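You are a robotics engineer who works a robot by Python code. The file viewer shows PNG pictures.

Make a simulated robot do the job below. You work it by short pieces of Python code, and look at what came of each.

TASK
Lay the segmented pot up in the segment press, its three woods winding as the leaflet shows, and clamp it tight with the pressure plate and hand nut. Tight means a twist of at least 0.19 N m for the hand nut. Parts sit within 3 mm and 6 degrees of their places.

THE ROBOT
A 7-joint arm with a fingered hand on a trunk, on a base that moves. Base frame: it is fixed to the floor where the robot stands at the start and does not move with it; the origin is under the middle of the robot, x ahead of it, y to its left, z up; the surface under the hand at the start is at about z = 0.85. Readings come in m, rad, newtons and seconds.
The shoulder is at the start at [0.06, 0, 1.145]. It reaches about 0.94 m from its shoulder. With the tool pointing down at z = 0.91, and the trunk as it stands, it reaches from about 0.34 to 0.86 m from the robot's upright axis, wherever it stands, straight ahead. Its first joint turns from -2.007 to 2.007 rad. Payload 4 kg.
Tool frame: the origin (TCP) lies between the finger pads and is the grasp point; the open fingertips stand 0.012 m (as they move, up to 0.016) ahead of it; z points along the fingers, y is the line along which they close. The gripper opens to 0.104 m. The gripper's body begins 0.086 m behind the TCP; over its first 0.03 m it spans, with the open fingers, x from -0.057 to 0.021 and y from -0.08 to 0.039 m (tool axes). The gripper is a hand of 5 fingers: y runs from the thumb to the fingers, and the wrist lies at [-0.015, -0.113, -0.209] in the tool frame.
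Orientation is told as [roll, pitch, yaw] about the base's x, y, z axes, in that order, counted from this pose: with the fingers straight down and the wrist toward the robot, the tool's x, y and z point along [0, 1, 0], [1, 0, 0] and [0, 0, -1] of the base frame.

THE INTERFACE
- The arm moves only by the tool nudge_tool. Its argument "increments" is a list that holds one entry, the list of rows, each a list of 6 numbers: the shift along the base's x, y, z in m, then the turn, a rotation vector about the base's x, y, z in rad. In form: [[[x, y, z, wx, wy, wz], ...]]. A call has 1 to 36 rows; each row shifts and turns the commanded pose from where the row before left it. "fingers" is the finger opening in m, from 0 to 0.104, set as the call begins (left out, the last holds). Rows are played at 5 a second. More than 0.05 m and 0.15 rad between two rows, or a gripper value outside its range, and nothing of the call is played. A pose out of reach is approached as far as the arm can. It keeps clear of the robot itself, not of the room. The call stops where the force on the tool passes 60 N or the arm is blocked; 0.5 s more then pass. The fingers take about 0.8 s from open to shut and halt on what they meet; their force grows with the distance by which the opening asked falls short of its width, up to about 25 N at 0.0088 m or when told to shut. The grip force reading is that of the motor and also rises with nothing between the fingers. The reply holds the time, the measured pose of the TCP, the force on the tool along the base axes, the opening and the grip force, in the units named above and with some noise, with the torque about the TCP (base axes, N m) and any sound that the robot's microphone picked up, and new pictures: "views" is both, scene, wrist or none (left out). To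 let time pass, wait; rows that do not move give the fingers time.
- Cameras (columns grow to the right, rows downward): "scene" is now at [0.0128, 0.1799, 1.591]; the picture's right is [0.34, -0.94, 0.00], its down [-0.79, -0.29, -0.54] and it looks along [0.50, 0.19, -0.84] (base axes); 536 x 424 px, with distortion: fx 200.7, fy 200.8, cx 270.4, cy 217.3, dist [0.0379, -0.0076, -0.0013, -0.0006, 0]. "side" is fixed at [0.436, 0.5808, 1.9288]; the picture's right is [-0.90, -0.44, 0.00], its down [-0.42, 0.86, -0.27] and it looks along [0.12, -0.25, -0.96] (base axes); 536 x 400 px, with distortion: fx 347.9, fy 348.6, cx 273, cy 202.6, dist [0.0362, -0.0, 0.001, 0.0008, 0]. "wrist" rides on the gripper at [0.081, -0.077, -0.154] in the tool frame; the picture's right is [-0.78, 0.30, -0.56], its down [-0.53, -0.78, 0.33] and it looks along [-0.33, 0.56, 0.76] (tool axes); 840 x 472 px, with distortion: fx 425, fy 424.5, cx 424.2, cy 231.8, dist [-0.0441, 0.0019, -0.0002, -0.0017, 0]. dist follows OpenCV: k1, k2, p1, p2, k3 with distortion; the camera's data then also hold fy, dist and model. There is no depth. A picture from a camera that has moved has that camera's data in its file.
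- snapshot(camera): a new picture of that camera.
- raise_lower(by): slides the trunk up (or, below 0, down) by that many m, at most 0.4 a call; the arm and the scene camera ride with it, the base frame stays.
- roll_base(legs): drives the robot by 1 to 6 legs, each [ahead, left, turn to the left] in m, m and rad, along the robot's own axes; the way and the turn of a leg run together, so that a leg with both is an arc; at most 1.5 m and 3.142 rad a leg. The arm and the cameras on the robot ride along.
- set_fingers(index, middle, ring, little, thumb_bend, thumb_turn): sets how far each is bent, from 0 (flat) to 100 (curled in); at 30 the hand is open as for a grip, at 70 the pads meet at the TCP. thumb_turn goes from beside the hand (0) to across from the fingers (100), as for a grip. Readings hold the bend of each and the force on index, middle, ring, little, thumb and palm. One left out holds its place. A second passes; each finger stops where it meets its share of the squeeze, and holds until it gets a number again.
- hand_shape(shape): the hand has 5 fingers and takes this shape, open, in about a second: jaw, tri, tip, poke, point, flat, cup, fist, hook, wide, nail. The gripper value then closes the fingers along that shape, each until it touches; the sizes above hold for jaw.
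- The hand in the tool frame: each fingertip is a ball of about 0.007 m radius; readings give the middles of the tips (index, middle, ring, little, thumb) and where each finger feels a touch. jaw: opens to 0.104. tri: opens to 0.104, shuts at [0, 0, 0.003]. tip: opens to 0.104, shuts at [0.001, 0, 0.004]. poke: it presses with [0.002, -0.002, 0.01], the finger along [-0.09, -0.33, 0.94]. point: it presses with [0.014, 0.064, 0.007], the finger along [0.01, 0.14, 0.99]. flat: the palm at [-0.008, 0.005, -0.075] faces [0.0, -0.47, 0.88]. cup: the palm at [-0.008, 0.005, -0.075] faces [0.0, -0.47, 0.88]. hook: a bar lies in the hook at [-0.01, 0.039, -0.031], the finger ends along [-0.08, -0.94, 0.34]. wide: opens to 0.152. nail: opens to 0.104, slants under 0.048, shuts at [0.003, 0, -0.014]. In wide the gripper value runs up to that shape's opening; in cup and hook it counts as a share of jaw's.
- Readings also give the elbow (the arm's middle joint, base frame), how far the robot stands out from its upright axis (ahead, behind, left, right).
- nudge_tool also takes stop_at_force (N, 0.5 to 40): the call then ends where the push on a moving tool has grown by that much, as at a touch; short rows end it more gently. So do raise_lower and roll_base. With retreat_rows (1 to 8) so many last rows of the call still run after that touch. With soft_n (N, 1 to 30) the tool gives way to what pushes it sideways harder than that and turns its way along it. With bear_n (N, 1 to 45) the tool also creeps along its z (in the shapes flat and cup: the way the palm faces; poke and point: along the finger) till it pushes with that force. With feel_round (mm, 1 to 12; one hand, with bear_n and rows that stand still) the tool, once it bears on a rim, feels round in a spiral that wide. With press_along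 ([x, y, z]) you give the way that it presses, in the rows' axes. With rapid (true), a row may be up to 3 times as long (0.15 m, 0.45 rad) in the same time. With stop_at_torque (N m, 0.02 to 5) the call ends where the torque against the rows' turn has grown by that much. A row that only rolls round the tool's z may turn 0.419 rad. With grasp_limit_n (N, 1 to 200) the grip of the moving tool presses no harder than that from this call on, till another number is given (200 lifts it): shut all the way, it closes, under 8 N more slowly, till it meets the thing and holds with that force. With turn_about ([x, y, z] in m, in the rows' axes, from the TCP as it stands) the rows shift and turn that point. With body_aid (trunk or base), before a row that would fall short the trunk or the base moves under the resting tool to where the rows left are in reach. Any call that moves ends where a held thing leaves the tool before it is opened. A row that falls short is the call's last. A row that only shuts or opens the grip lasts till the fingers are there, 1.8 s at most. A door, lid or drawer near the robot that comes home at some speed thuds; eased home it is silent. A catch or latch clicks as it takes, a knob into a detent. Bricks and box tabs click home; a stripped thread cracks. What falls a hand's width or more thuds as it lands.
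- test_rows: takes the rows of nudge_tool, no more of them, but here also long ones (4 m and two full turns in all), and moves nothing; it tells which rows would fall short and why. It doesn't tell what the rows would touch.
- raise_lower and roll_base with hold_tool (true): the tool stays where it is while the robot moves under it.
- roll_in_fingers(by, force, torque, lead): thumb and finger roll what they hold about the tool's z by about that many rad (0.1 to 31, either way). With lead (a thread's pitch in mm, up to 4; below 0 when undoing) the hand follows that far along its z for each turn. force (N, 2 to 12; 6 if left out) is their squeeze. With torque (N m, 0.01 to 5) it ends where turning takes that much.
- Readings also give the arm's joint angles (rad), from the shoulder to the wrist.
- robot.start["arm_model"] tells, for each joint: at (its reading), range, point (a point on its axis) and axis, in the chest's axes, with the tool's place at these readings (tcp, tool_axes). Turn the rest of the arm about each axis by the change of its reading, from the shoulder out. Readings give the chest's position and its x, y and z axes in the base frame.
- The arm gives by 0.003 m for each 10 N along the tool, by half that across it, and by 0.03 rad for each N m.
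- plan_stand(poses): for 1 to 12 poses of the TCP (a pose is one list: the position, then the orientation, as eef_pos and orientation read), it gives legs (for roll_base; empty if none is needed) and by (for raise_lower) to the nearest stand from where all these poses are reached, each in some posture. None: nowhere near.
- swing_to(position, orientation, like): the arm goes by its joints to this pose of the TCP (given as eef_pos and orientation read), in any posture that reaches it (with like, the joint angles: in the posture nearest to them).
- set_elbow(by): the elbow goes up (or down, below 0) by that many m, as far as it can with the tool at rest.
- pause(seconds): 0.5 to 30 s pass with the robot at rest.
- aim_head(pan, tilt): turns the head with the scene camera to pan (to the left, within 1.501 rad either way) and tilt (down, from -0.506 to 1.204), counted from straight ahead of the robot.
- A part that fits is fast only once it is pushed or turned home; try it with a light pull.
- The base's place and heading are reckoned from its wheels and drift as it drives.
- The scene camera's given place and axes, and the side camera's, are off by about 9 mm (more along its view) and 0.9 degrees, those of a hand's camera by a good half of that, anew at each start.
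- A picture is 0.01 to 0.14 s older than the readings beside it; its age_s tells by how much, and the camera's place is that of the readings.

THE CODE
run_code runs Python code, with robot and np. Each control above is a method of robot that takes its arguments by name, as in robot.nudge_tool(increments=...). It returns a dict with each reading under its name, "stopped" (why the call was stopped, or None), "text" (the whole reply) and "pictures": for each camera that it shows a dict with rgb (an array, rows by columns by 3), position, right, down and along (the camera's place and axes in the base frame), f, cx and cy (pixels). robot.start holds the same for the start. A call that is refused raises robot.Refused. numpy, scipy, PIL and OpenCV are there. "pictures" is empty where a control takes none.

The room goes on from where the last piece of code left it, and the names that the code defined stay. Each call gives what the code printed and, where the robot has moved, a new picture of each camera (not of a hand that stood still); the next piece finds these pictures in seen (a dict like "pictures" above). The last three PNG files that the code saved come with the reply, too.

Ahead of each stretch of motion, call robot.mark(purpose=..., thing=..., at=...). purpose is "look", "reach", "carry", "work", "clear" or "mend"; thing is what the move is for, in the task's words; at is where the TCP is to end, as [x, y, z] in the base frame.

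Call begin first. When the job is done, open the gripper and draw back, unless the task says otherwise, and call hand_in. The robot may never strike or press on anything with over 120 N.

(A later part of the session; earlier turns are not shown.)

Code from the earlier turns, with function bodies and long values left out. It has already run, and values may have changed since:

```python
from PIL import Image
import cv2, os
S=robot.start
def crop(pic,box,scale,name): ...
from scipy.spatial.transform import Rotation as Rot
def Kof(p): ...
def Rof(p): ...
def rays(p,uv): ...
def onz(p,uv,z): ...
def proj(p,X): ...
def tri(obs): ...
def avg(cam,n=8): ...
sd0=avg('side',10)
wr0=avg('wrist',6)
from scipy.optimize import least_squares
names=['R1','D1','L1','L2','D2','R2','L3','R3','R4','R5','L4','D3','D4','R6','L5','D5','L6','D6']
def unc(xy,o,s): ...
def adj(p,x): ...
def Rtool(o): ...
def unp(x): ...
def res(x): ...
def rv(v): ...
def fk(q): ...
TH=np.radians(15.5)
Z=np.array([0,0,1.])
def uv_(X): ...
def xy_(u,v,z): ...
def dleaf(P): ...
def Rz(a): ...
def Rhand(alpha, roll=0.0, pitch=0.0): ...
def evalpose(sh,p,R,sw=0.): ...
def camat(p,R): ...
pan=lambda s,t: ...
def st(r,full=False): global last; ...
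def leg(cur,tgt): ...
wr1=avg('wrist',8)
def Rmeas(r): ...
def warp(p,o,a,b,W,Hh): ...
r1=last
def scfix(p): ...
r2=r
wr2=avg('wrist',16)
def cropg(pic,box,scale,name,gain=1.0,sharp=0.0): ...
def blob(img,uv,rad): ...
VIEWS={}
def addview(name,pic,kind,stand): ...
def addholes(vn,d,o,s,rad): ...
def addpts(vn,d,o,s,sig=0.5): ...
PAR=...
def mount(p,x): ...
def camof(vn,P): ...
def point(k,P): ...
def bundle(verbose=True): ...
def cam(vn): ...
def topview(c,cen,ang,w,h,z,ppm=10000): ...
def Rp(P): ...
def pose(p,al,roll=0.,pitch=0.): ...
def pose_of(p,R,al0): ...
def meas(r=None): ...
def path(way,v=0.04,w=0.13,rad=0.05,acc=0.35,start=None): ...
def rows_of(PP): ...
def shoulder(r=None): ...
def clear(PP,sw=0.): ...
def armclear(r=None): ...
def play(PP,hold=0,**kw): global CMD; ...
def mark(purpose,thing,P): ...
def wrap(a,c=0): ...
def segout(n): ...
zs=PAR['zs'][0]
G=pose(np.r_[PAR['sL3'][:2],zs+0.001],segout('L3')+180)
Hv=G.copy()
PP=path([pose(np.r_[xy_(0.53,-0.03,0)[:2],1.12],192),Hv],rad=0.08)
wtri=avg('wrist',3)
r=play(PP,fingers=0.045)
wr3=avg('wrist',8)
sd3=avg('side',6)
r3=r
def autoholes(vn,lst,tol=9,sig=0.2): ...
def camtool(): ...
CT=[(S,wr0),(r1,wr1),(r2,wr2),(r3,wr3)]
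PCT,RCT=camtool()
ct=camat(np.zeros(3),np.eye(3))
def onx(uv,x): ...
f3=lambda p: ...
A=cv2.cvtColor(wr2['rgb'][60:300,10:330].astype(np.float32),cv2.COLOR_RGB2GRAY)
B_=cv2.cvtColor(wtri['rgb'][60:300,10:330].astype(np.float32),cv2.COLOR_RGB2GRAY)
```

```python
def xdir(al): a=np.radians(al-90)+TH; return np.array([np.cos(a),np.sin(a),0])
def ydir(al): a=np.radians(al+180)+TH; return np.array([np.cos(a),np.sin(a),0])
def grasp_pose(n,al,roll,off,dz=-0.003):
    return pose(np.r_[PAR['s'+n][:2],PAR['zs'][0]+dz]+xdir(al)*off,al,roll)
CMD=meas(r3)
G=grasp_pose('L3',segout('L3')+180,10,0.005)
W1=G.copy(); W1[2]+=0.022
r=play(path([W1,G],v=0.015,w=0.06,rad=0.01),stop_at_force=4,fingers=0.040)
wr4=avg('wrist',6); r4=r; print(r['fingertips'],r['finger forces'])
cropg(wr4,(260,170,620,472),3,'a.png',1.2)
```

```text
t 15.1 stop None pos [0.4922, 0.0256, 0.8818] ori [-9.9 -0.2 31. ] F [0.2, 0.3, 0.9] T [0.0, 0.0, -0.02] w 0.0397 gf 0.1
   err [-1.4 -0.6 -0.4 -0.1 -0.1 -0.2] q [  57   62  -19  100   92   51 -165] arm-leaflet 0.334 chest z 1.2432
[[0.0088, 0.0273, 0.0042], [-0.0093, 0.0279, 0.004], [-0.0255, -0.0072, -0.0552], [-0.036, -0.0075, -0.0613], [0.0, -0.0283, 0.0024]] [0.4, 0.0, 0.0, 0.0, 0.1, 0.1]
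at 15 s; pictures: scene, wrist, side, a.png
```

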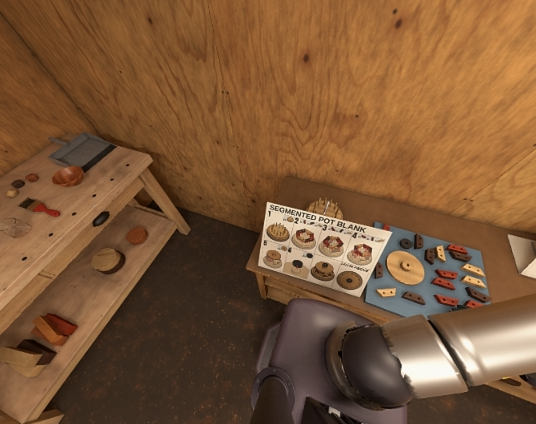

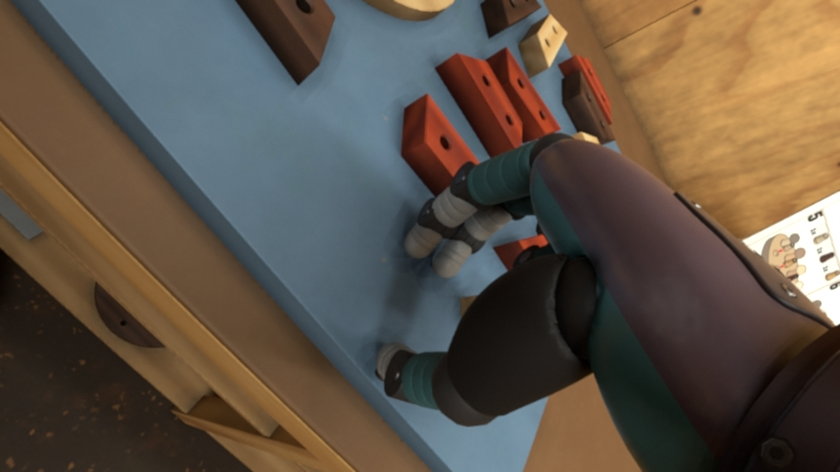

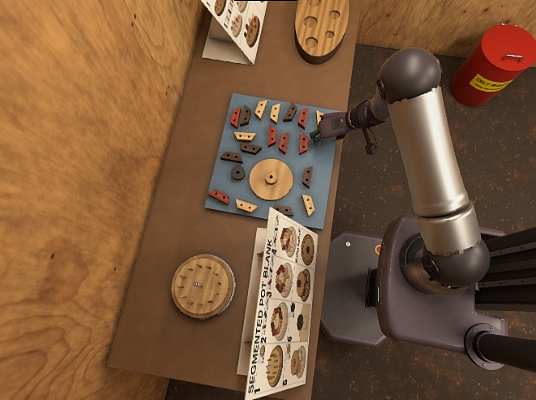

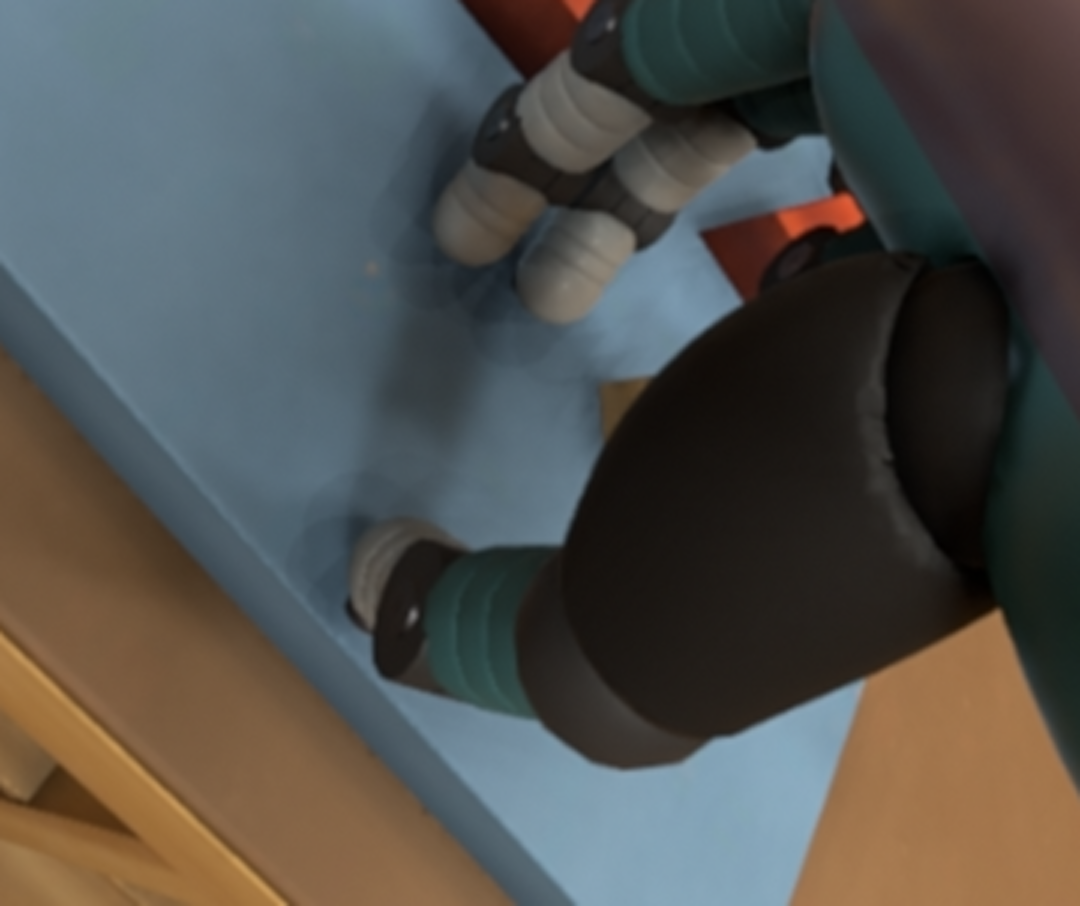

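```python
sd4=avg('side',8); sc4=avg('scene',8)
Image.fromarray(np.hstack([cropg(s_,(285,85,365,175),8,None,1.1,0.3) for s_ in (sd0,sd3,sd4)])).save('a.png')
cropg(sc4,(400,250,520,340),10,'b.png',1.2,0.3)
print(r4['text']); print(np.round(rows_of(path([W1,G],v=0.015,w=0.06,rad=0.01,start=meas(r3))),4))
print(W1,G)
```

```text
t: 15.1
eef_pos: [0.4922, 0.0256, 0.8818]
orientation: [-0.173, -0.003, 0.541]
contact_force: [0.2, 0.3, 0.9]
torque: [0.0, 0.0, -0.02]
gripper_width: 0.0397
gripper_force: 0.1
shape: tri
bend: [55.0, 55.0, 95.0, 96.0, 55.0, 100.0]
finger forces: [0.4, 0.0, 0.0, 0.0, 0.1, 0.1]
fingertips: [[0.0088, 0.0273, 0.0042], [-0.0093, 0.0279, 0.004], [-0.0255, -0.0072, -0.0552], [-0.036, -0.0075, -0.0613], [0.0, -0.0283, 0.0024]]
touch: [[0.0131, 0.0276, 0.0119], -, -, -, -]
joint angles: [0.988, 1.079, -0.328, 1.749, 1.599, 0.887, -2.873]
elbow: [0.3817, 0.1349, 1.4062]
joints allow a turn about the tool's z of: [1.047, -2.793]
trunk travel left (down, up): [-0.823, 0.167]
robot x, y, heading: [0.0878, 0.3202, 0.271]
stands out: [0.372, 0.276, 0.276, 0.459]
chest position: [0.0918, 0.3204, 1.2432]
chest axes: [[0.9631, 0.2692, -0.0009], [-0.2692, 0.9631, 0.001], [0.0011, -0.0008, 1.0]]
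head pan, tilt: [0.351, 1.002]
[[-0.0002  0.0006 -0.0044 -0.0156 -0.0092  0.0001]
 [-0.0004  0.0013 -0.0089 -0.0312 -0.0185  0.0002]
 [-0.0006  0.0018 -0.0127 -0.0445 -0.0264  0.0003]
 [-0.0005  0.0017 -0.0127 -0.0421 -0.025   0.0003]
 [-0.0002  0.0008 -0.0129 -0.0182 -0.0108  0.0001]
 [-0.      0.     -0.0091 -0.0002 -0.0001  0.    ]
 [ 0.      0.     -0.0045  0.      0.      0.    ]]
[  0.4936   0.0262   0.9042 195.5658  10.       0.    ] [  0.4936   0.0262   0.8822 195.5658  10.       0.    ]
at 15 s; pictures: a.png, b.png
```

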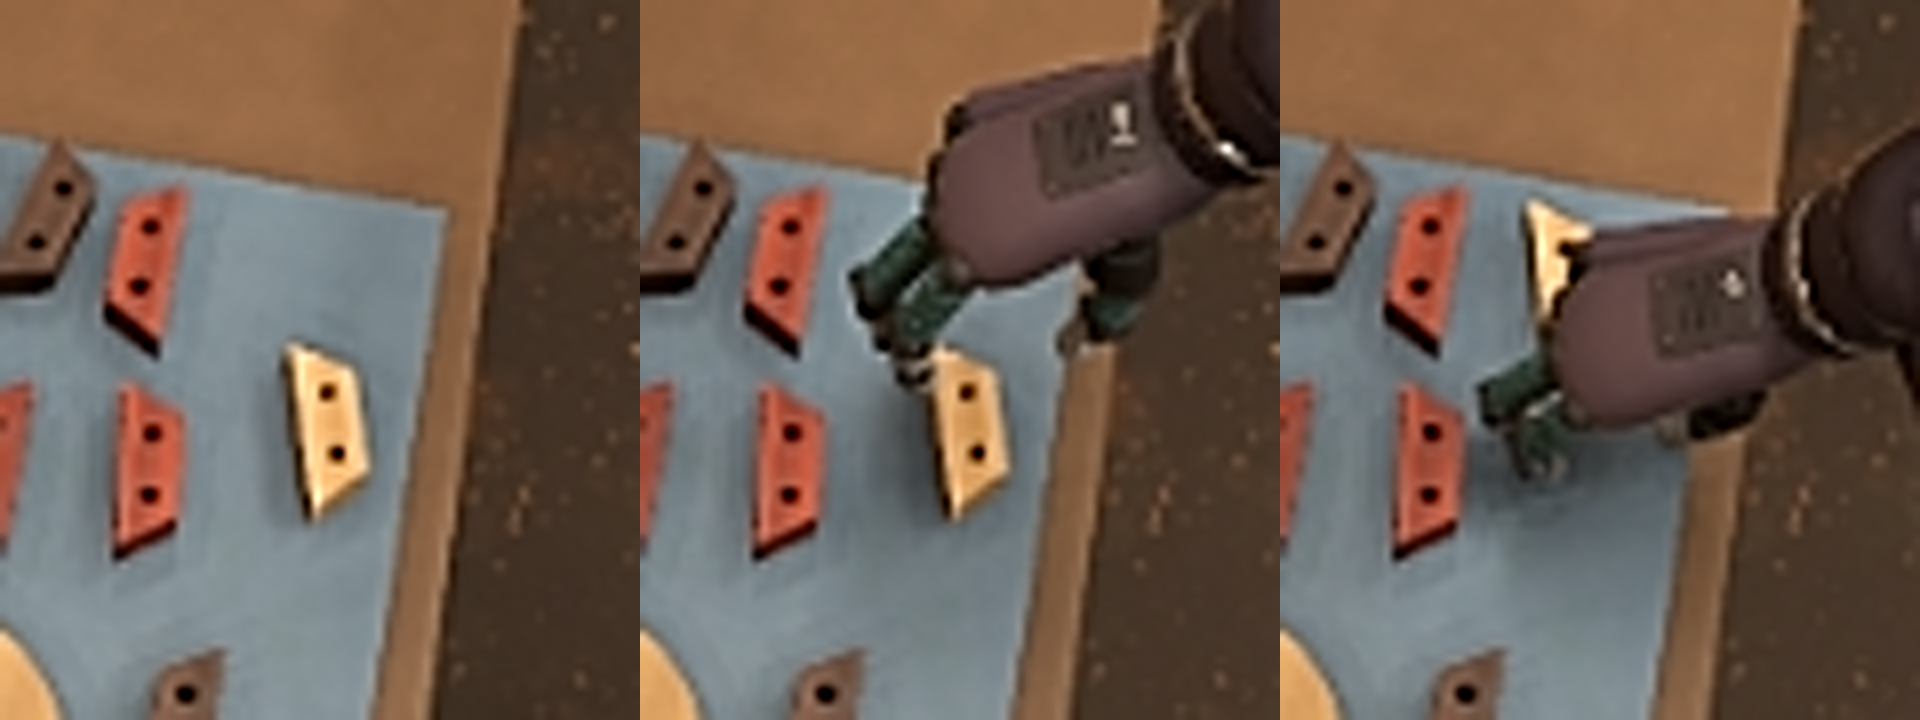

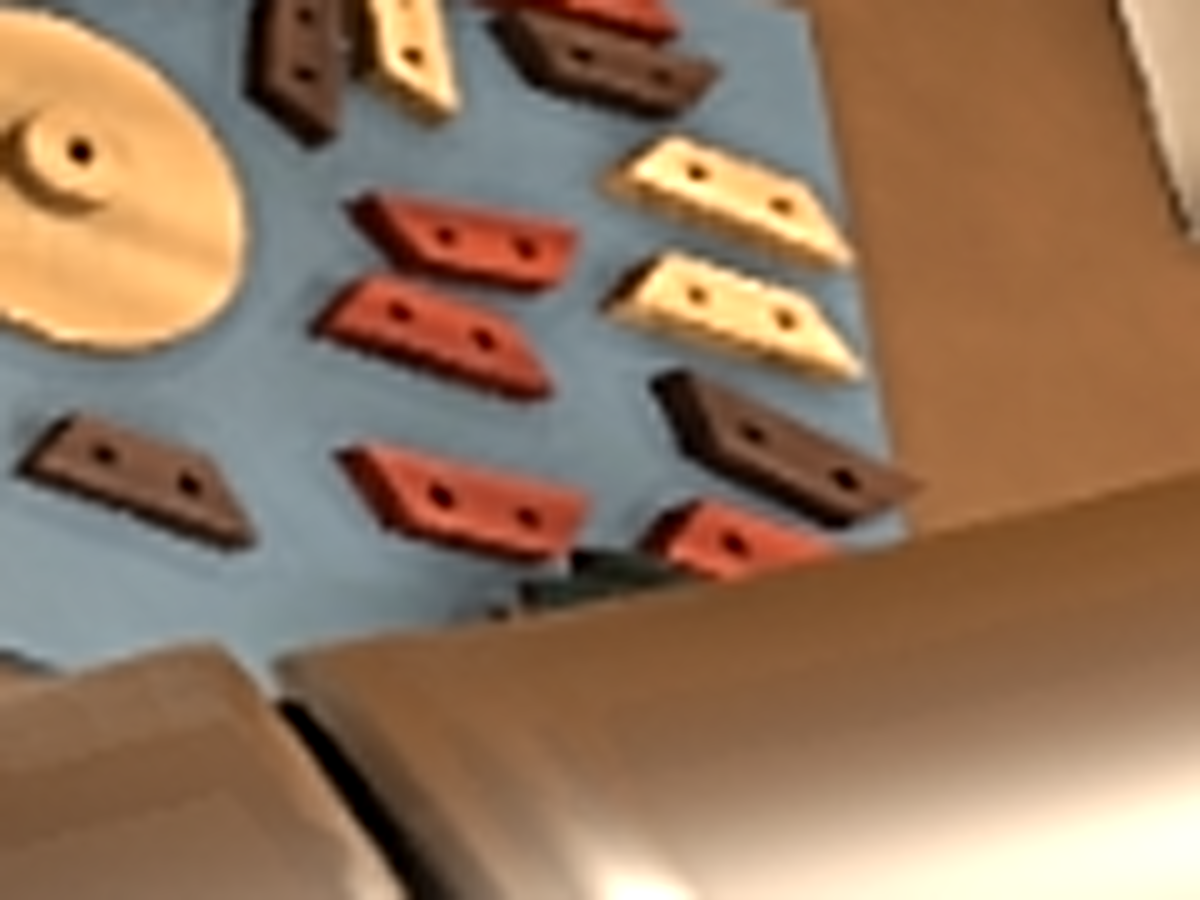

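```python
cs=cam('sd0'); zs=PAR['zs'][0]
old=onz(cs,[unc((285,343),(285,85),8),unc((327,391),(285,85),8)],zs); new=onz(cs,[unc((248,200),(285,85),8),unc((288,247),(285,85),8)],zs)
print(new-old)
def wcam(pic): return mount(pic,PAR['wrist'])
print('corner in wrist',onz(wcam(wr4),[unc((600,382),(260,170),3)],zs-0.018), onz(wcam(wr3),[unc((108,432),(260,130),3)],zs-0.018))
SEG={n:np.r_[PAR['s'+n][:2],segout(n)] for n in names}   # x, y, direction of the long side (bench frame, deg)
SEG['L3'][:2]+=(new-old).mean(0)[:2]
def grasp_pose(n,al,roll,off,dz=-0.001):
    return pose(np.r_[SEG[n][:2],PAR['zs'][0]+dz]+xdir(al)*off,al,roll)
G=grasp_pose('L3',SEG['L3'][2]+180,10,0.005)
A_=CMD.copy(); A_[2]+=0.03; B_=G.copy(); B_[2]+=0.026
PP=path([A_,B_],v=0.025,rad=0.012); print(robot.test_rows(increments=[rows_of(PP)])['text'])
mark('mend','light segment, ring 1',G)
r=play(PP); wr5=avg('wrist',6); r5=r
```

```text
[[ 0.0408 -0.0543  0.    ]
 [ 0.0411 -0.054   0.    ]]
corner in wrist [[0.5334 0.0067 0.8672]] [[0.4889 0.0601 0.8672]]
every row is in reach
fingertips at the last pose, as now bent (base frame): [[0.553, -0.007, 0.904], [0.562, -0.022, 0.907], [0.535, -0.044, 0.968], [0.54, -0.053, 0.977], [0.51, -0.043, 0.907]]
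t 16.8 stop None pos [0.5339, -0.0277, 0.9085] ori [-9.9 -0.1 31. ] F [-0.1, -0.2, -0.6] T [-0.01, 0.01, 0.0] w 0.0397 gf 0.0
   err [-0.7  0.3 -1.7 -0.1 -0.1 -0.1] q [  56   63  -21   87   83   54 -150] arm-leaflet 0.349 chest z 1.2432
at 17 s; pictures: scene, wrist, side
```

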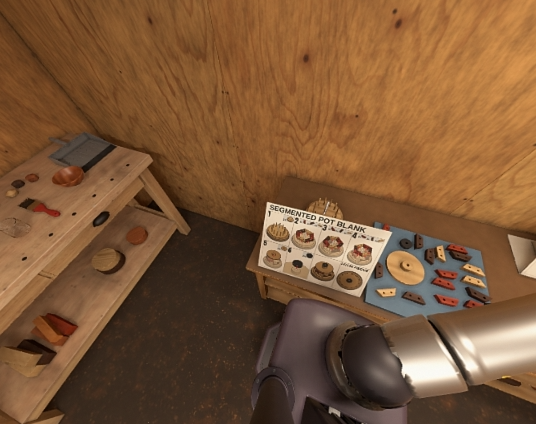

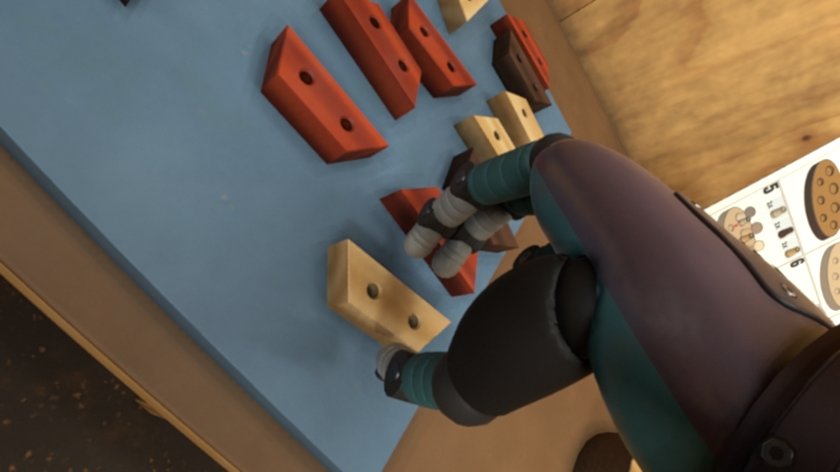

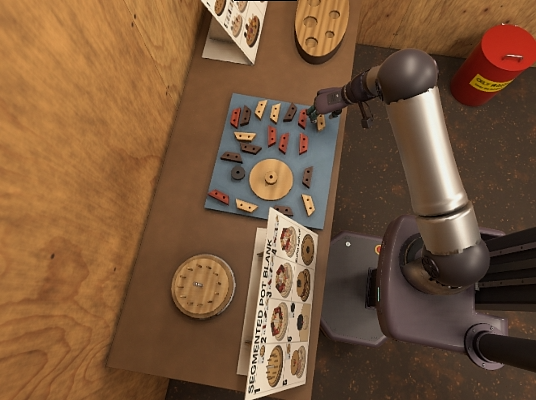

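```python
HS=0.014; WD=0.0125; TK=0.018; LO=0.037; LI=0.0226
def segT(x,y,out,z):
    a=np.radians(out)+TH; ey=np.array([np.cos(a),np.sin(a),0]); ex=np.cross(ey,Z); return np.array([x,y,z]),np.array([ex,ey,Z]).T
SV=np.array([[-LO,WD,0],[LO,WD,0],[LI,-WD,0],[-LI,-WD,0]]); SH=np.array([[-HS,0,0],[HS,0,0]])
def circ(c,r,n=24): a=np.linspace(0,2*np.pi,n+1); return np.asarray(c)+r*np.c_[np.cos(a),np.sin(a),0*a]
def seglines(p,R):
    L=[np.vstack([SV,SV[:1]]),np.vstack([SV,SV[:1]])-Z*TK]+[np.array([v,v-Z*TK]) for v in SV]+[circ(h,0.0036) for h in SH]
    return [p+l@R.T for l in L]
def overlay(c,lines,box,s,name,gain=1.2,col=(0,255,0),img=None):
    a=cropg(c,box,s,None,gain,0.3).copy() if img is None else img
    for l in lines:
        uv=(proj(c,l)-np.array(box[:2])+0.5)*s-0.5
        cv2.polylines(a,[np.round(uv*16).astype(np.int32)],False,col,1,cv2.LINE_AA,4)
    if name: Image.fromarray(a).save(name)
    return a
def findhole(c,X,tol=10):
    u0=proj(c,X)[0]; rad=0.0035*c['f']/np.linalg.norm(X-c['position'])
    g=cv2.GaussianBlur(np.asarray(c['rgb'],np.float32)[...,0],(0,0),rad*0.45); g2=cv2.GaussianBlur(g,(0,0),rad*1.0); d=(g-g2)/(g2+10)
    x0,y0=int(round(u0[0])),int(round(u0[1])); w=d[y0-tol:y0+tol+1,x0-tol:x0+tol+1]; iy,ix=np.unravel_index(w.argmin(),w.shape)
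    return blob(c['rgb'],(x0-tol+ix,y0-tol+iy),rad),w.min()
def locate(n,c,tol=10):
    p,R=segT(*SEG[n],PAR['zs'][0]); hs=[findhole(c,p+R@h,tol) for h in SH]; X=onz(c,[h[0] for h in hs],PAR['zs'][0])
    d=X[1]-X[0]; out=wrap(np.degrees(np.arctan2(d[1],d[0])-TH)+90,SEG[n][2]); new=np.r_[X.mean(0)[:2],out]
    ok=abs(np.linalg.norm(d)-2*HS)<0.001 and max(h[1] for h in hs)<-0.08
    print(n,'moved',np.round((new-SEG[n])*[1000,1000,1],1),'spacing %.4f'%np.linalg.norm(d),[round(float(h[1]),2) for h in hs],'OK' if ok else 'DOUBT')
    if ok: SEG[n]=new
    return ok
ok=locate('L3',wcam(wr5))
overlay(wcam(wr5),seglines(*segT(*SEG['L3'],zs)),(300,180,520,420),4,'a.png')
if ok:
    G=grasp_pose('L3',SEG['L3'][2]+180,10,0.005,dz=-0.001)
    CMD=meas(r5); W1=G.copy(); W1[2]+=0.012
    r=play(path([W1,G],v=0.012,rad=0.005),stop_at_force=4); print(r['finger forces'])
```

```text
L3 moved [ 1.4  2.2 -1.6] spacing 0.0278 [-0.36, -0.37] OK
t 18.4 stop None pos [0.5359, -0.0265, 0.8853] ori [-10.2  -0.2  29.4] F [0.7, -0.2, 0.9] T [-0.04, 0.0, -0.01] w 0.0397 gf 0.0
   err [-0.2 -0.8  1.1 -0.1  0.2 -0.2] q [  57   66  -19   87   86   51 -152] arm-leaflet 0.341 chest z 1.2432
[0.0, 0.0, 0.1, 0.0, 0.0, 0.0]
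at 18 s; pictures: scene, wrist, side, a.png
```

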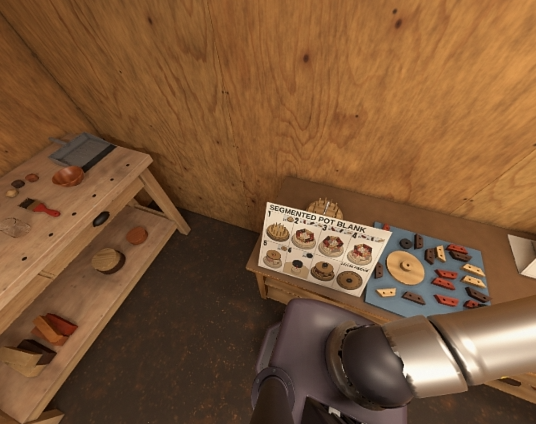

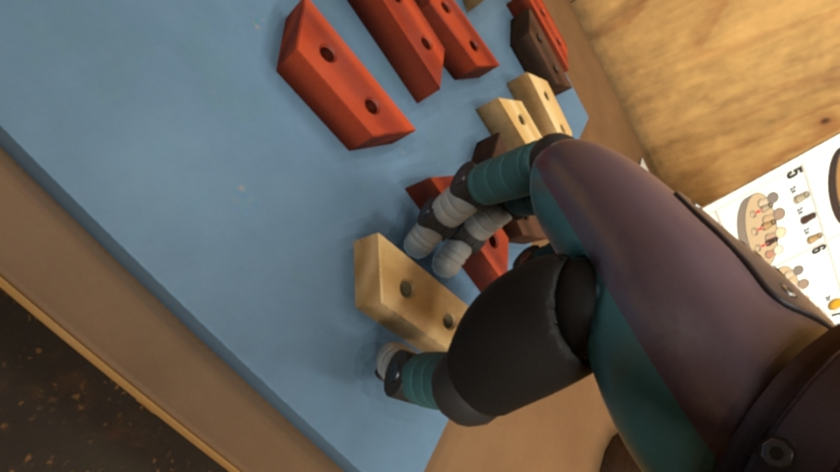

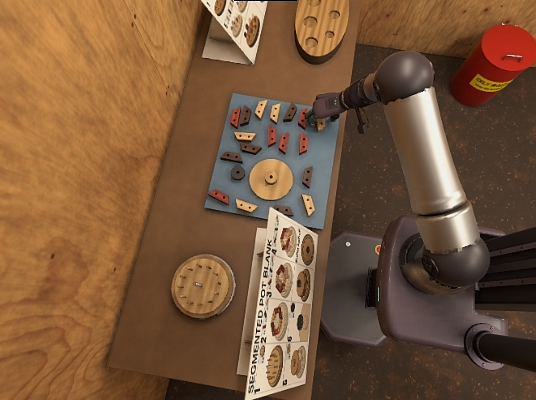

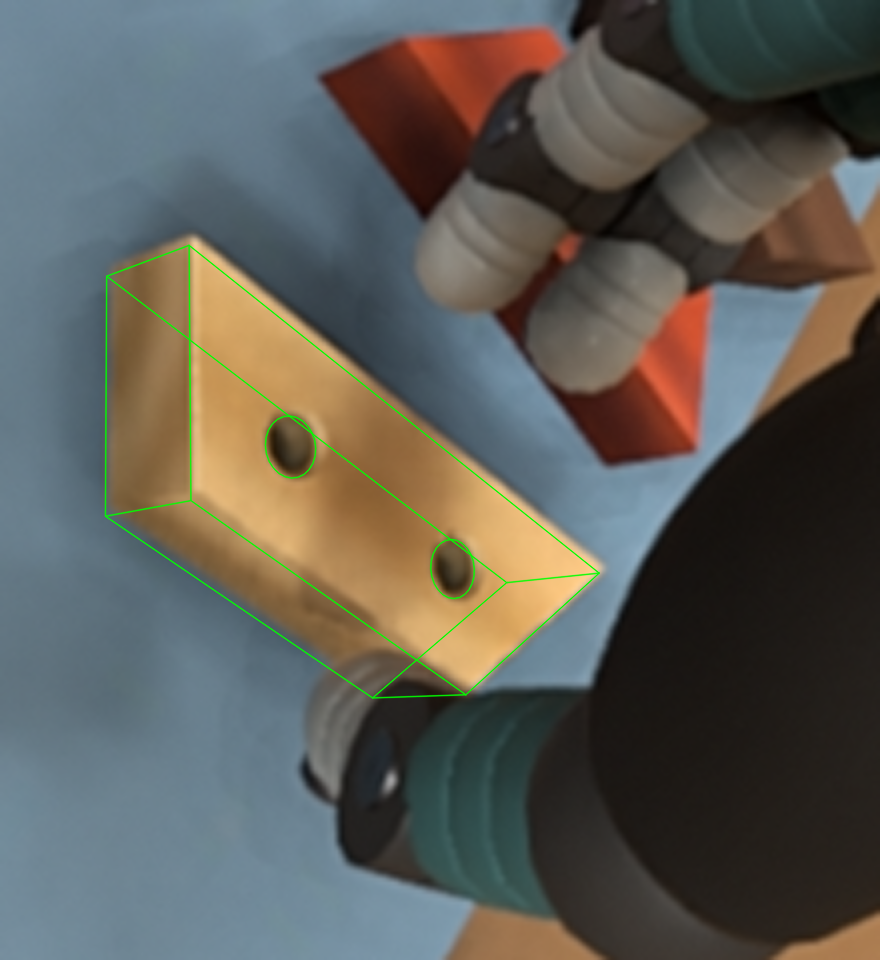

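```python
wr6=avg('wrist',6); r6=last
mark('reach','light segment, ring 1',G)
G2=CMD.copy(); G2[2]-=0.002
r=play(np.array([CMD,G2]),hold=3,fingers=0.0,grasp_limit_n=10); print(r['text'])
wr7=avg('wrist',6); r7=r
overlay(wcam(wr7),seglines(*segT(*SEG['L3'],zs)),(320,180,540,420),4,'a.png',gain=1.4)
```

```text
t 19.7 stop None pos [0.5361, -0.0266, 0.8834] ori [-10.2  -0.1  29.4] F [-0.4, -0.7, 1.0] T [-0.01, 0.03, 0.0] w 0.0225 gf 9.9
   err [-0.  -0.9  1.2 -0.1  0.2 -0.1] q [  57   66  -19   87   86   51 -152] arm-leaflet 0.343 chest z 1.2432
t: 19.7
eef_pos: [0.5361, -0.0266, 0.8834]
orientation: [-0.178, -0.001, 0.513]
contact_force: [-0.4, -0.7, 1.0]
mean force: [-0.13, 0.03, 0.27]
torque: [-0.01, 0.03, 0.0]
gripper_width: 0.0225
gripper_force: 9.9
shape: tri
bend: [62.0, 63.0, 97.0, 98.0, 61.0, 100.0]
finger forces: [3.5, 4.2, 0.1, 0.0, 7.7, 0.0]
fingertips: [[0.0089, 0.0165, 0.0038], [-0.0074, 0.0174, 0.0037], [-0.0257, -0.0069, -0.0583], [-0.0361, -0.0078, -0.0642], [-0.0003, -0.0191, 0.0027]]
touch: [[0.0088, 0.0117, 0.0032], [-0.008, 0.0122, 0.0041], -, -, [-0.0004, -0.0134, 0.0029]]
joint angles: [1.0, 1.15, -0.333, 1.515, 1.501, 0.888, -2.658]
elbow: [0.386, 0.1235, 1.3865]
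joints allow a turn about the tool's z of: [1.222, -2.269]
trunk travel left (down, up): [-0.823, 0.167]
robot x, y, heading: [0.0878, 0.3202, 0.271]
stands out: [0.393, 0.276, 0.276, 0.519]
chest position: [0.0919, 0.3203, 1.2432]
chest axes: [[0.9631, 0.2692, -0.0009], [-0.2692, 0.9631, 0.0012], [0.0012, -0.0009, 1.0]]
head pan, tilt: [0.351, 1.002]
at 20 s; pictures: scene, wrist, side, a.png
```

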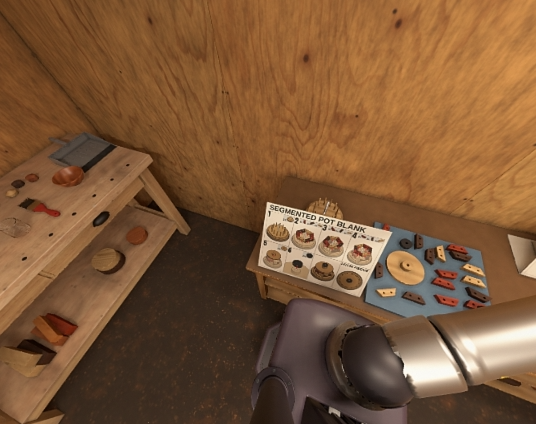

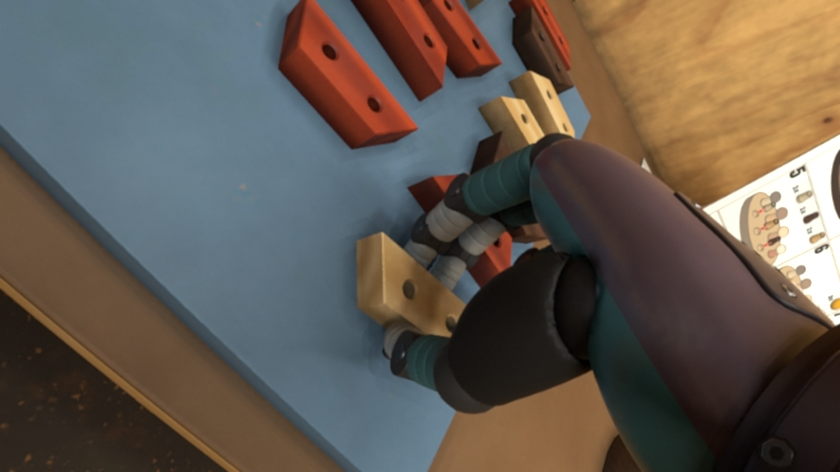

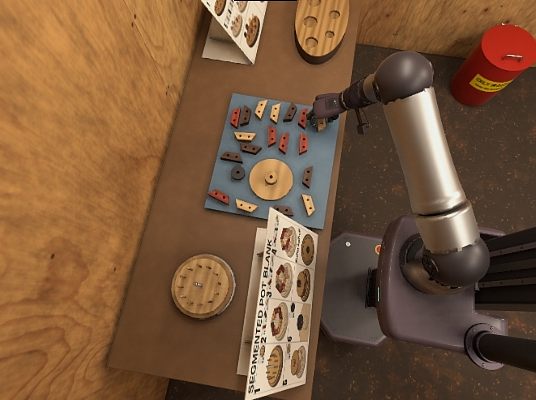

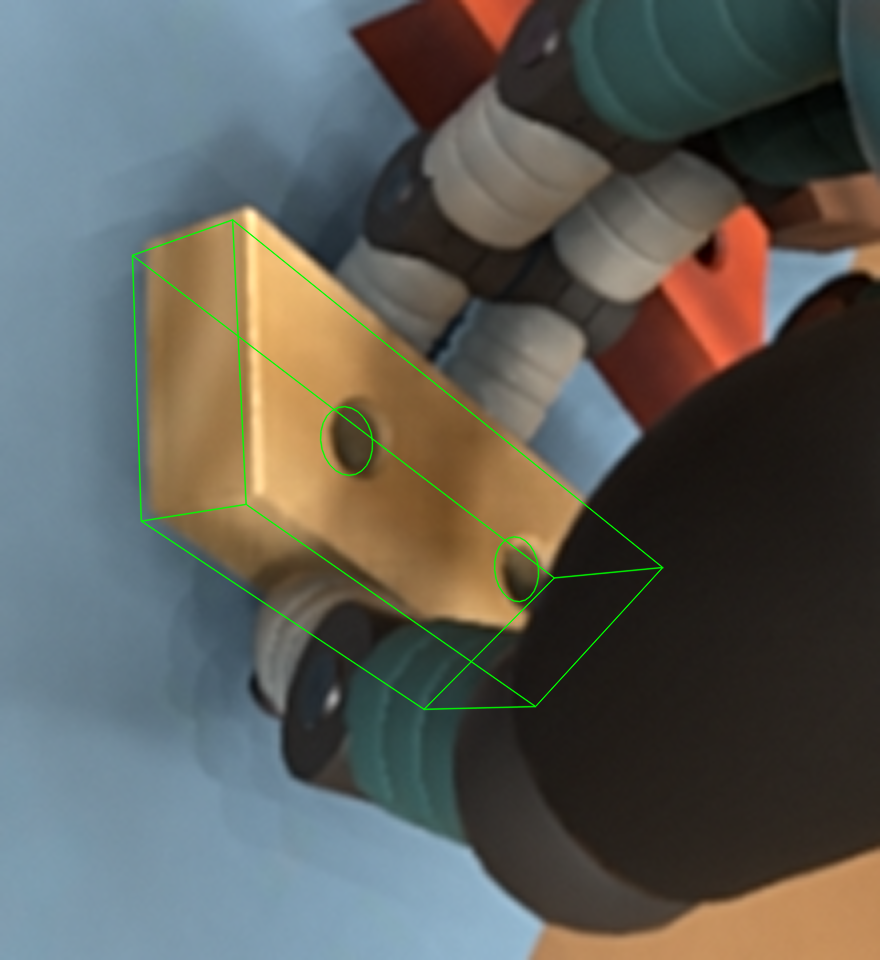

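```python
def slot(th,z):
    pr=PAR['press']; a=np.radians(th)+pr[2]; RA=pr[3]*np.cos(np.pi/12)
    return np.array([pr[0]+RA*np.cos(a),pr[1]+RA*np.sin(a),z]), th+np.degrees(pr[2]-TH)
p,out=slot(0,0.9685)
Hv=pose(p+xdir(180)*0.005,out+180,10)
A_=CMD.copy(); A_[2]+=0.08
PP=path([A_,pose(xy_(0.80,0.12,1.03),184,10),pose(np.r_[Hv[:2],1.03],Hv[3],10),Hv],rad=0.07)
print(len(PP),clear(PP),clear(PP,0.6),clear(PP,-0.6)); print(robot.test_rows(increments=[rows_of(PP)])['text'])
mark('carry','light segment, ring 1',np.r_[Hv[:2],0.905])
r=play(PP); print(r['elbow'],r['finger forces'])
wr8=avg('wrist',8); r8=r
def pinlines(ks=range(12)):
    L=[]
    for k in ks:
        b=point(('pb',k),PAR); t=point(('pt',k),PAR); L+=[circ(b,0.003),circ(t,0.003),np.array([b,t+Z*0.003])]
    return L+[circ(point(('rodtop',),PAR),0.005),circ(point(('rodbot',),PAR),0.005)]
overlay(wcam(wr8),pinlines(),(180,180,560,472),4,'a.png',gain=1.4)
```

```text
24 [ 0.052  0.517 39.863] [ 0.052  0.517 44.299] [ 0.052  0.517 63.632]
every row is in reach
fingertips at the last pose, as now bent (base frame): [[0.701, 0.646, 0.964], [0.705, 0.63, 0.967], [0.684, 0.618, 1.031], [0.686, 0.608, 1.039], [0.668, 0.628, 0.967]]
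t 25.8 stop None pos [0.687, 0.6321, 0.9693] ori [-10.3   0.1  15.7] F [-0.4, -1.8, 0.2] T [0.02, -0.01, -0.02] w 0.0204 gf 10.1
   err [-0.2 -2.1  0.8  0.2  0.3  0.1] q [-49  66 -48  86  64  16 -27] arm-leaflet 0.084 chest z 1.2435
[0.2871, 0.6253, 1.385] [4.1, 4.4, 0.0, 0.0, 8.6, 0.0]
at 26 s; pictures: scene, wrist, side, a.png
```

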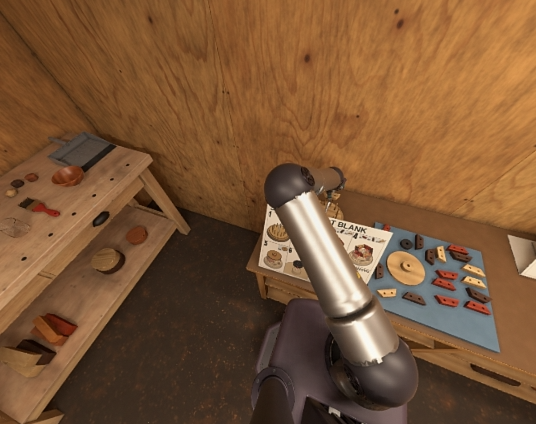

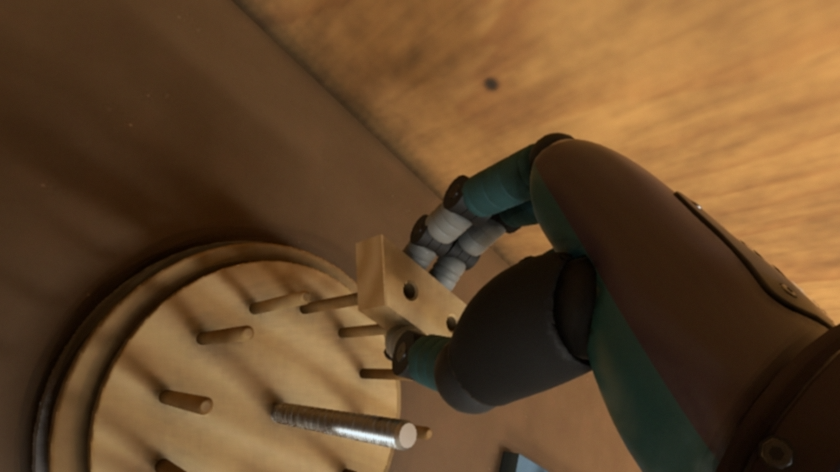

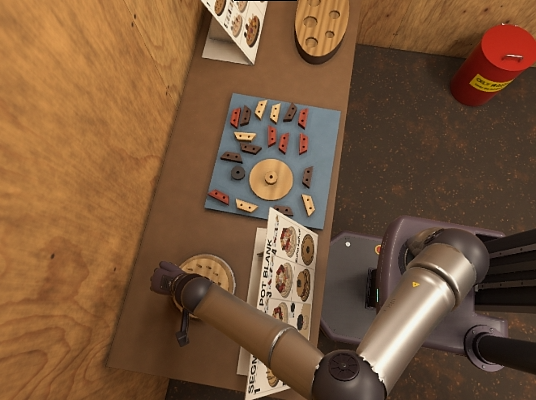

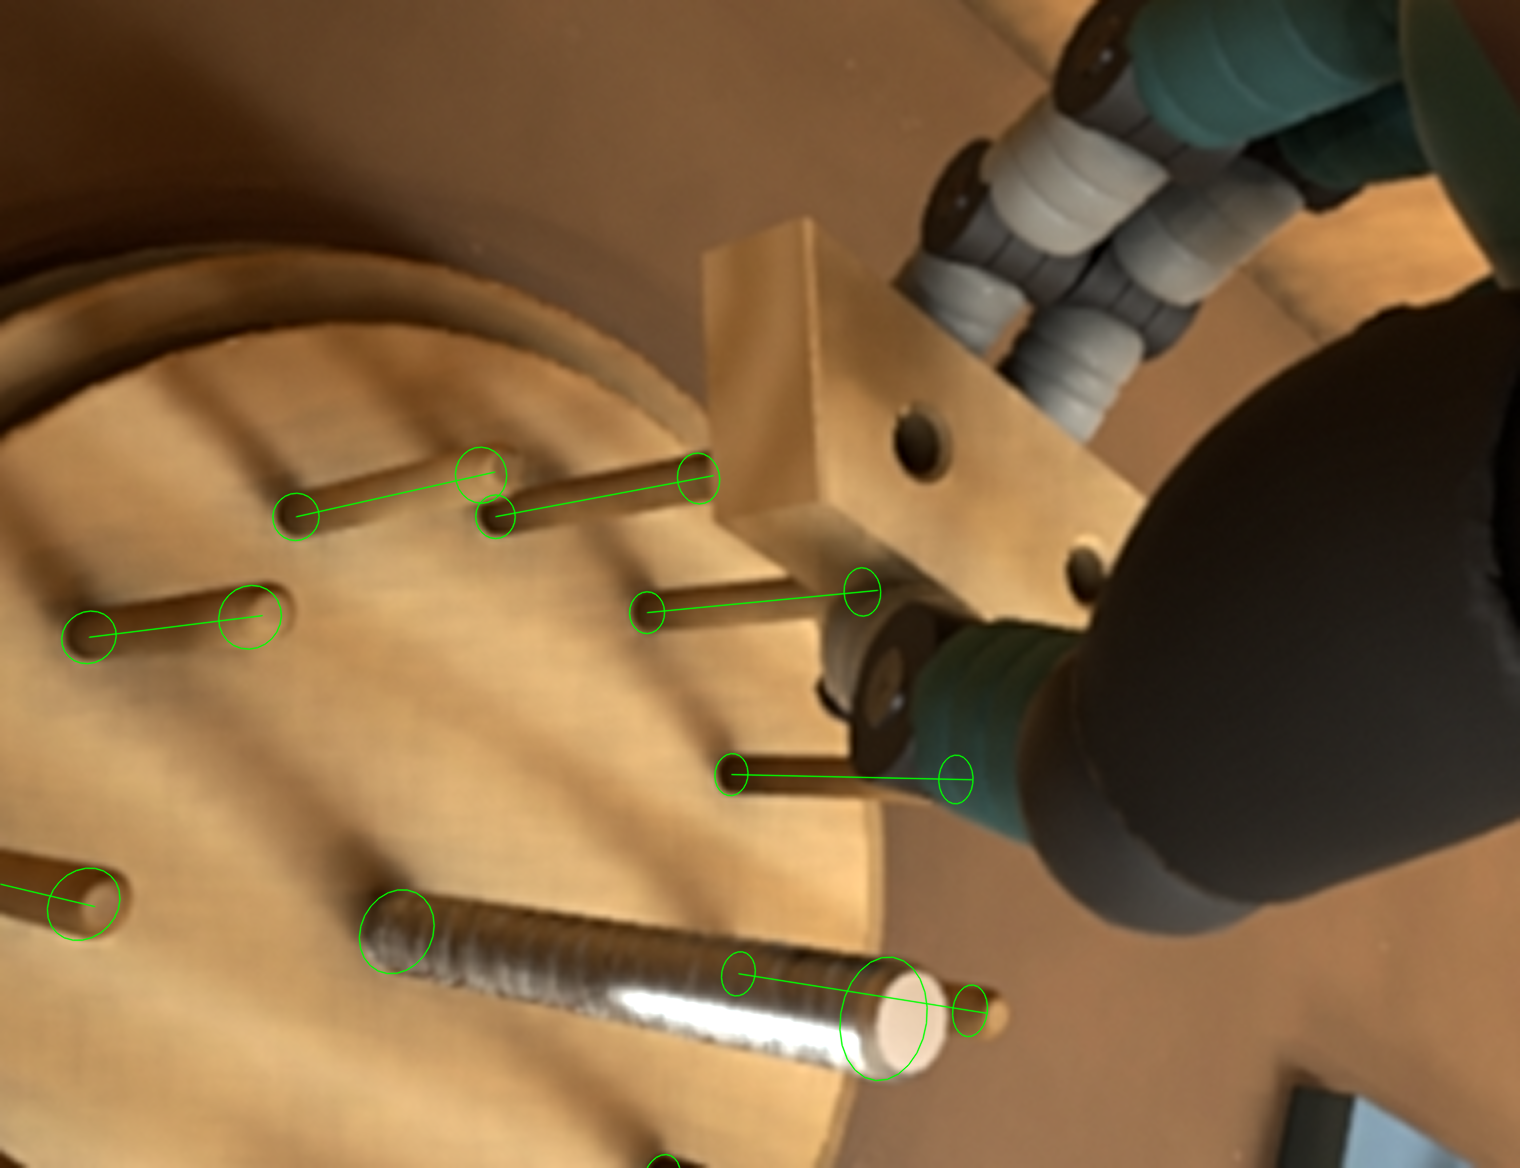

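```python
DIM=dict(wo=0.01284,wi=0.01216,lo=0.0371,li=0.0227,tk=0.018,hr=0.0035,hd=0.0009,hs=0.01398)
PD=dict(R=0.054,rp=0.003,hp=0.053,hr=0.098,rr=0.005,rd=0.080)
def segverts(D=DIM): return np.array([[-D['lo'],D['wo'],0],[D['lo'],D['wo'],0],[D['li'],-D['wi'],0],[-D['li'],-D['wi'],0]])
def seglines(p,R,D=DIM):
    v=segverts(D); L=[np.vstack([v,v[:1]]),np.vstack([v,v[:1]])-Z*D['tk']]+[np.array([x,x-Z*D['tk']]) for x in v]+[circ([s*D['hs'],0,-D['hd']],D['hr']) for s in(-1,1)]
    return [p+l@R.T for l in L]
def segplanes(D=DIM):
    v=segverts(D); N=[];d=[]
    for i in range(4):
        e=v[(i+1)%4]-v[i]; n=np.cross(Z,e); n/=np.linalg.norm(n); N.append(n); d.append(n@v[i])
    return np.array(N+[Z,-Z]),np.array(d+[0,D['tk']])
def hit_seg(o,X,p,R,grow=0.0):
    N,d=segplanes(); d=d+grow; ol=(o-p)@R; D_=(X-p)@R-ol; den=D_@N.T; num=d-N@ol
    with np.errstate(divide='ignore',invalid='ignore'): t=num/den
    t0=np.where(den<0,t,-np.inf).max(1); t1=np.where(den>0,t,np.inf).min(1); L=np.linalg.norm(D_,axis=1)
    return (t0<t1)&(t0<1-(0.0015+2.5*max(grow,0))/L)&(t1>0)
def hit_cyl(o,X,b,r,h):
    D_=X-o; oc=(o-b)[:2]; a=(D_[:,:2]**2).sum(1); bb=D_[:,:2]@oc; disc=bb*bb-a*(oc@oc-r*r); ok=disc>0; s=np.sqrt(np.maximum(disc,0))
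    t0=(-bb-s)/a; t1=(-bb+s)/a; tz=(b[2]+h+0.001-o[2])/D_[:,2]; t0=np.maximum(t0,tz)
    return ok&(t0<t1)&(t0<1-0.008/np.linalg.norm(D_,axis=1))
def seg_samples(ol,D=DIM,n=None):
    # ol: camera in the segment's frame; returns points, tangents
    v=segverts(D); N,d=segplanes(D); vis=(N@ol-d)/np.linalg.norm(ol)>0.06; X=[];T=[]
    def line(a,b,m):
        for t in np.linspace(0.12,0.88,m): X.append(a+(b-a)*t); T.append((b-a)/np.linalg.norm(b-a))
    dz=Z*D['tk']
    for i,m in enumerate((26,12,16,12)):
        line(v[i],v[(i+1)%4],m)
        if vis[i]: line(v[i]-dz,v[(i+1)%4]-dz,m)
        if vis[i] or vis[i-1]: line(v[i],v[i]-dz,7)
    for s in (-1,1):
        for a in np.linspace(0,2*np.pi,16,endpoint=False): X.append([s*D['hs']+D['hr']*np.cos(a),D['hr']*np.sin(a),-D['hd']]); T.append([-np.sin(a),np.cos(a),0])
    return np.array(X),np.array(T)
def edge_search(c,X,T,rng):
    img=c.setdefault('_g',np.sqrt(np.maximum(np.asarray(c['rgb'],np.float32),0)+8))
    u=proj(c,X); t=proj(c,X+T*2e-4)-u; t/=np.linalg.norm(t,axis=1)[:,None]; n=np.c_[-t[:,1],t[:,0]]
    s=np.arange(-rng-1,rng+1.01,0.25); P=0
    for k in (-1,0,1):
        G=u[:,None,:]+n[:,None,:]*s[None,:,None]+t[:,None,:]*k*0.8
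        P=P+cv2.remap(img,G[...,0].astype(np.float32),G[...,1].astype(np.float32),cv2.INTER_CUBIC)/3
    g=np.linalg.norm(P[:,6:]-P[:,:-6],axis=2); ss=s[3:-3]
    loc=np.zeros_like(g,bool); loc[:,1:-1]=(g[:,1:-1]>=g[:,2:])&(g[:,1:-1]>g[:,:-2])
    sc_=np.where(loc,np.minimum(g,1.5)*np.exp(-0.5*(ss/(0.6*rng))**2),0); i=np.clip(sc_.argmax(1),1,len(ss)-2); r_=np.arange(len(X))
    a,b,d=g[r_,i-1],g[r_,i],g[r_,i+1]; off=ss[i]+0.25*np.clip(0.5*(a-d)/(a-2*b+d-1e-9),-1,1)
    w=np.clip((b-0.15)/0.6,0,1)*(sc_.max(1)>0)*(u[:,0]>3)*(u[:,0]<836)*(u[:,1]>3)*(u[:,1]<468)
    return u+n*off[:,None],n,w
HANDPOLY=np.array([(381,345),(386,327),(400,320),(416,328),(424,333),(449,333),(456,318),(470,296),(497,272),(497,0),(839,0),(839,471),(470,471),(452,414),(434,394),(408,382),(389,378),(380,358)])
FINGPOLY=np.array([(398,246),(410,222),(440,195),(452,172),(530,135),(560,260),(497,275),(468,298),(452,290),(425,268)])
def handmask(grow=0,fingers=True):
    m=np.zeros((472,840),np.uint8); cv2.fillPoly(m,[HANDPOLY.astype(np.int32)],1)
    if fingers: cv2.fillPoly(m,[FINGPOLY.astype(np.int32)],1)
    return cv2.dilate(m,np.ones((2*grow+1,2*grow+1),np.uint8))
HM=handmask(2); HMseg=handmask(1,False)
def inmask(m,u): return m[np.clip(np.round(u[:,1]).astype(int),0,471),np.clip(np.round(u[:,0]).astype(int),0,839)]>0
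def fit_edges(c,model,x0,sig,visible,rngs=(7,4,2.5,2),loss=0.4):
    x=np.array(x0,float); x0=x.copy(); sig=np.array(sig)
    for rng in rngs:
        X,T=model(x,x); ok=visible(X,x); q,n,w=edge_search(c,X,T,rng); w=w*ok; xr=x.copy()
        f=least_squares(lambda y:np.r_[((proj(c,model(x0+y*sig,xr)[0])-q)*n).sum(1)*w/0.5,y],(x-x0)/sig,loss='soft_l1' if rng>3 else 'cauchy',f_scale=max(loss,rng/4)/0.5)
        x=x0+f.x*sig
    e=((proj(c,model(x,xr)[0])-q)*n).sum(1); sd=np.sqrt(np.diag(np.linalg.pinv(f.jac.T@f.jac)))*sig
    return x,dict(q=q[w>0.2],e=e[w>0.2],sd=sd,n=int((w>0.2).sum()),good=int(((w>0.2)&(np.abs(e)<0.7)).sum()))
def dots(a,info,box,s):
    for q,e in zip(info['q'],info['e']): cv2.circle(a,tuple(np.round((q-np.array(box[:2])+0.5)*s-0.5).astype(int).tolist()),2,(255,255,0) if abs(e)<0.7 else (255,0,255),-1)
    return a
def fit_seg(c,p,R,sig,mask=None,dims=(),rngs=(7,4,2.5,2)):
    def un(x):
        D=dict(DIM); D.update({k:DIM[k]+x[6+i] for i,k in enumerate(dims)}); Rn=R@rv(x[3:6]); return p+R@x[:3]-Rn@Z*(-0.006)+R@Z*(-0.006),Rn,D
    ol=(c['position']-p)@R
    def model(x,xr):
        pp,RR,D=un(x); X,T=seg_samples(ol,D); return pp+X@RR.T,T@RR.T
    vis=lambda X,x:(~inmask(mask,proj(c,X)) if mask is not None else np.ones(len(X),bool))
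    x,info=fit_edges(c,model,np.zeros(6+len(dims)),list(sig)+[0.0005]*len(dims),vis,rngs); info['x']=x
    return un(x)+(info,)
ZT=0.886; outs=[]
for pic,nm,sg,m in [(wr5,'L3',SEG['L3'],HMseg),(wr5,'R3',SEG['R3'],None),(wr3,'L3',np.r_[PAR['sL3'][:2],segout('L3')],HMseg),(wr3,'D6',SEG['D6'],None)]:
    c=wcam(pic); p,R,D,info=fit_seg(c,*segT(*sg,ZT),[.003,.003,.0003,.003,.003,.05],m,dims=('wo','wi','lo','li','tk','hr','hd','hs'))
    print(nm,np.round(info['x'][:6]*[1e3,1e3,1e3,57,57,57],2),{k:round(v*1e3,2) for k,v in D.items()},info['n'],info['good'])
    u=proj(c,p)[0].astype(int); box=(u[0]-80,max(u[1]-80,0),u[0]+80,max(u[1]-80,0)+160); outs.append(dots(overlay(c,seglines(p,R,D),box,4,None,1.4),info,box,4))
Image.fromarray(np.vstack([np.hstack(outs[:2]),np.hstack(outs[2:])])).save('a.png')
```

```text
L3 [-0.31  0.22  0.03 -0.03 -0.03 -0.23] {'wo': np.float64(13.23), 'wi': np.float64(11.99), 'lo': np.float64(37.57), 'li': np.float64(23.03), 'tk': np.float64(17.84), 'hr': np.float64(3.32), 'hd': np.float64(0.5), 'hs': np.float64(13.96)} 106 101
R3 [-0.81  0.48  0.02  0.   -0.    0.08] {'wo': np.float64(12.85), 'wi': np.float64(12.1), 'lo': np.float64(37.07), 'li': np.float64(23.05), 'tk': np.float64(18.08), 'hr': np.float64(3.19), 'hd': np.float64(0.94), 'hs': np.float64(14.0)} 158 153
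L3 [-0.1   0.13  0.01  0.01 -0.04  0.03] {'wo': np.float64(13.29), 'wi': np.float64(11.87), 'lo': np.float64(37.37), 'li': np.float64(22.88), 'tk': np.float64(17.77), 'hr': np.float64(3.31), 'hd': np.float64(0.42), 'hs': np.float64(13.95)} 123 120
D6 [-0.21 -0.05 -0.02  1.14  0.01  0.33] {'wo': np.float64(12.64), 'wi': np.float64(12.25), 'lo': np.float64(36.91), 'li': np.float64(22.75), 'tk': np.float64(17.35), 'hr': np.float64(3.15), 'hd': np.float64(0.54), 'hs': np.float64(13.95)} 138 137
at 26 s; pictures: a.png
```

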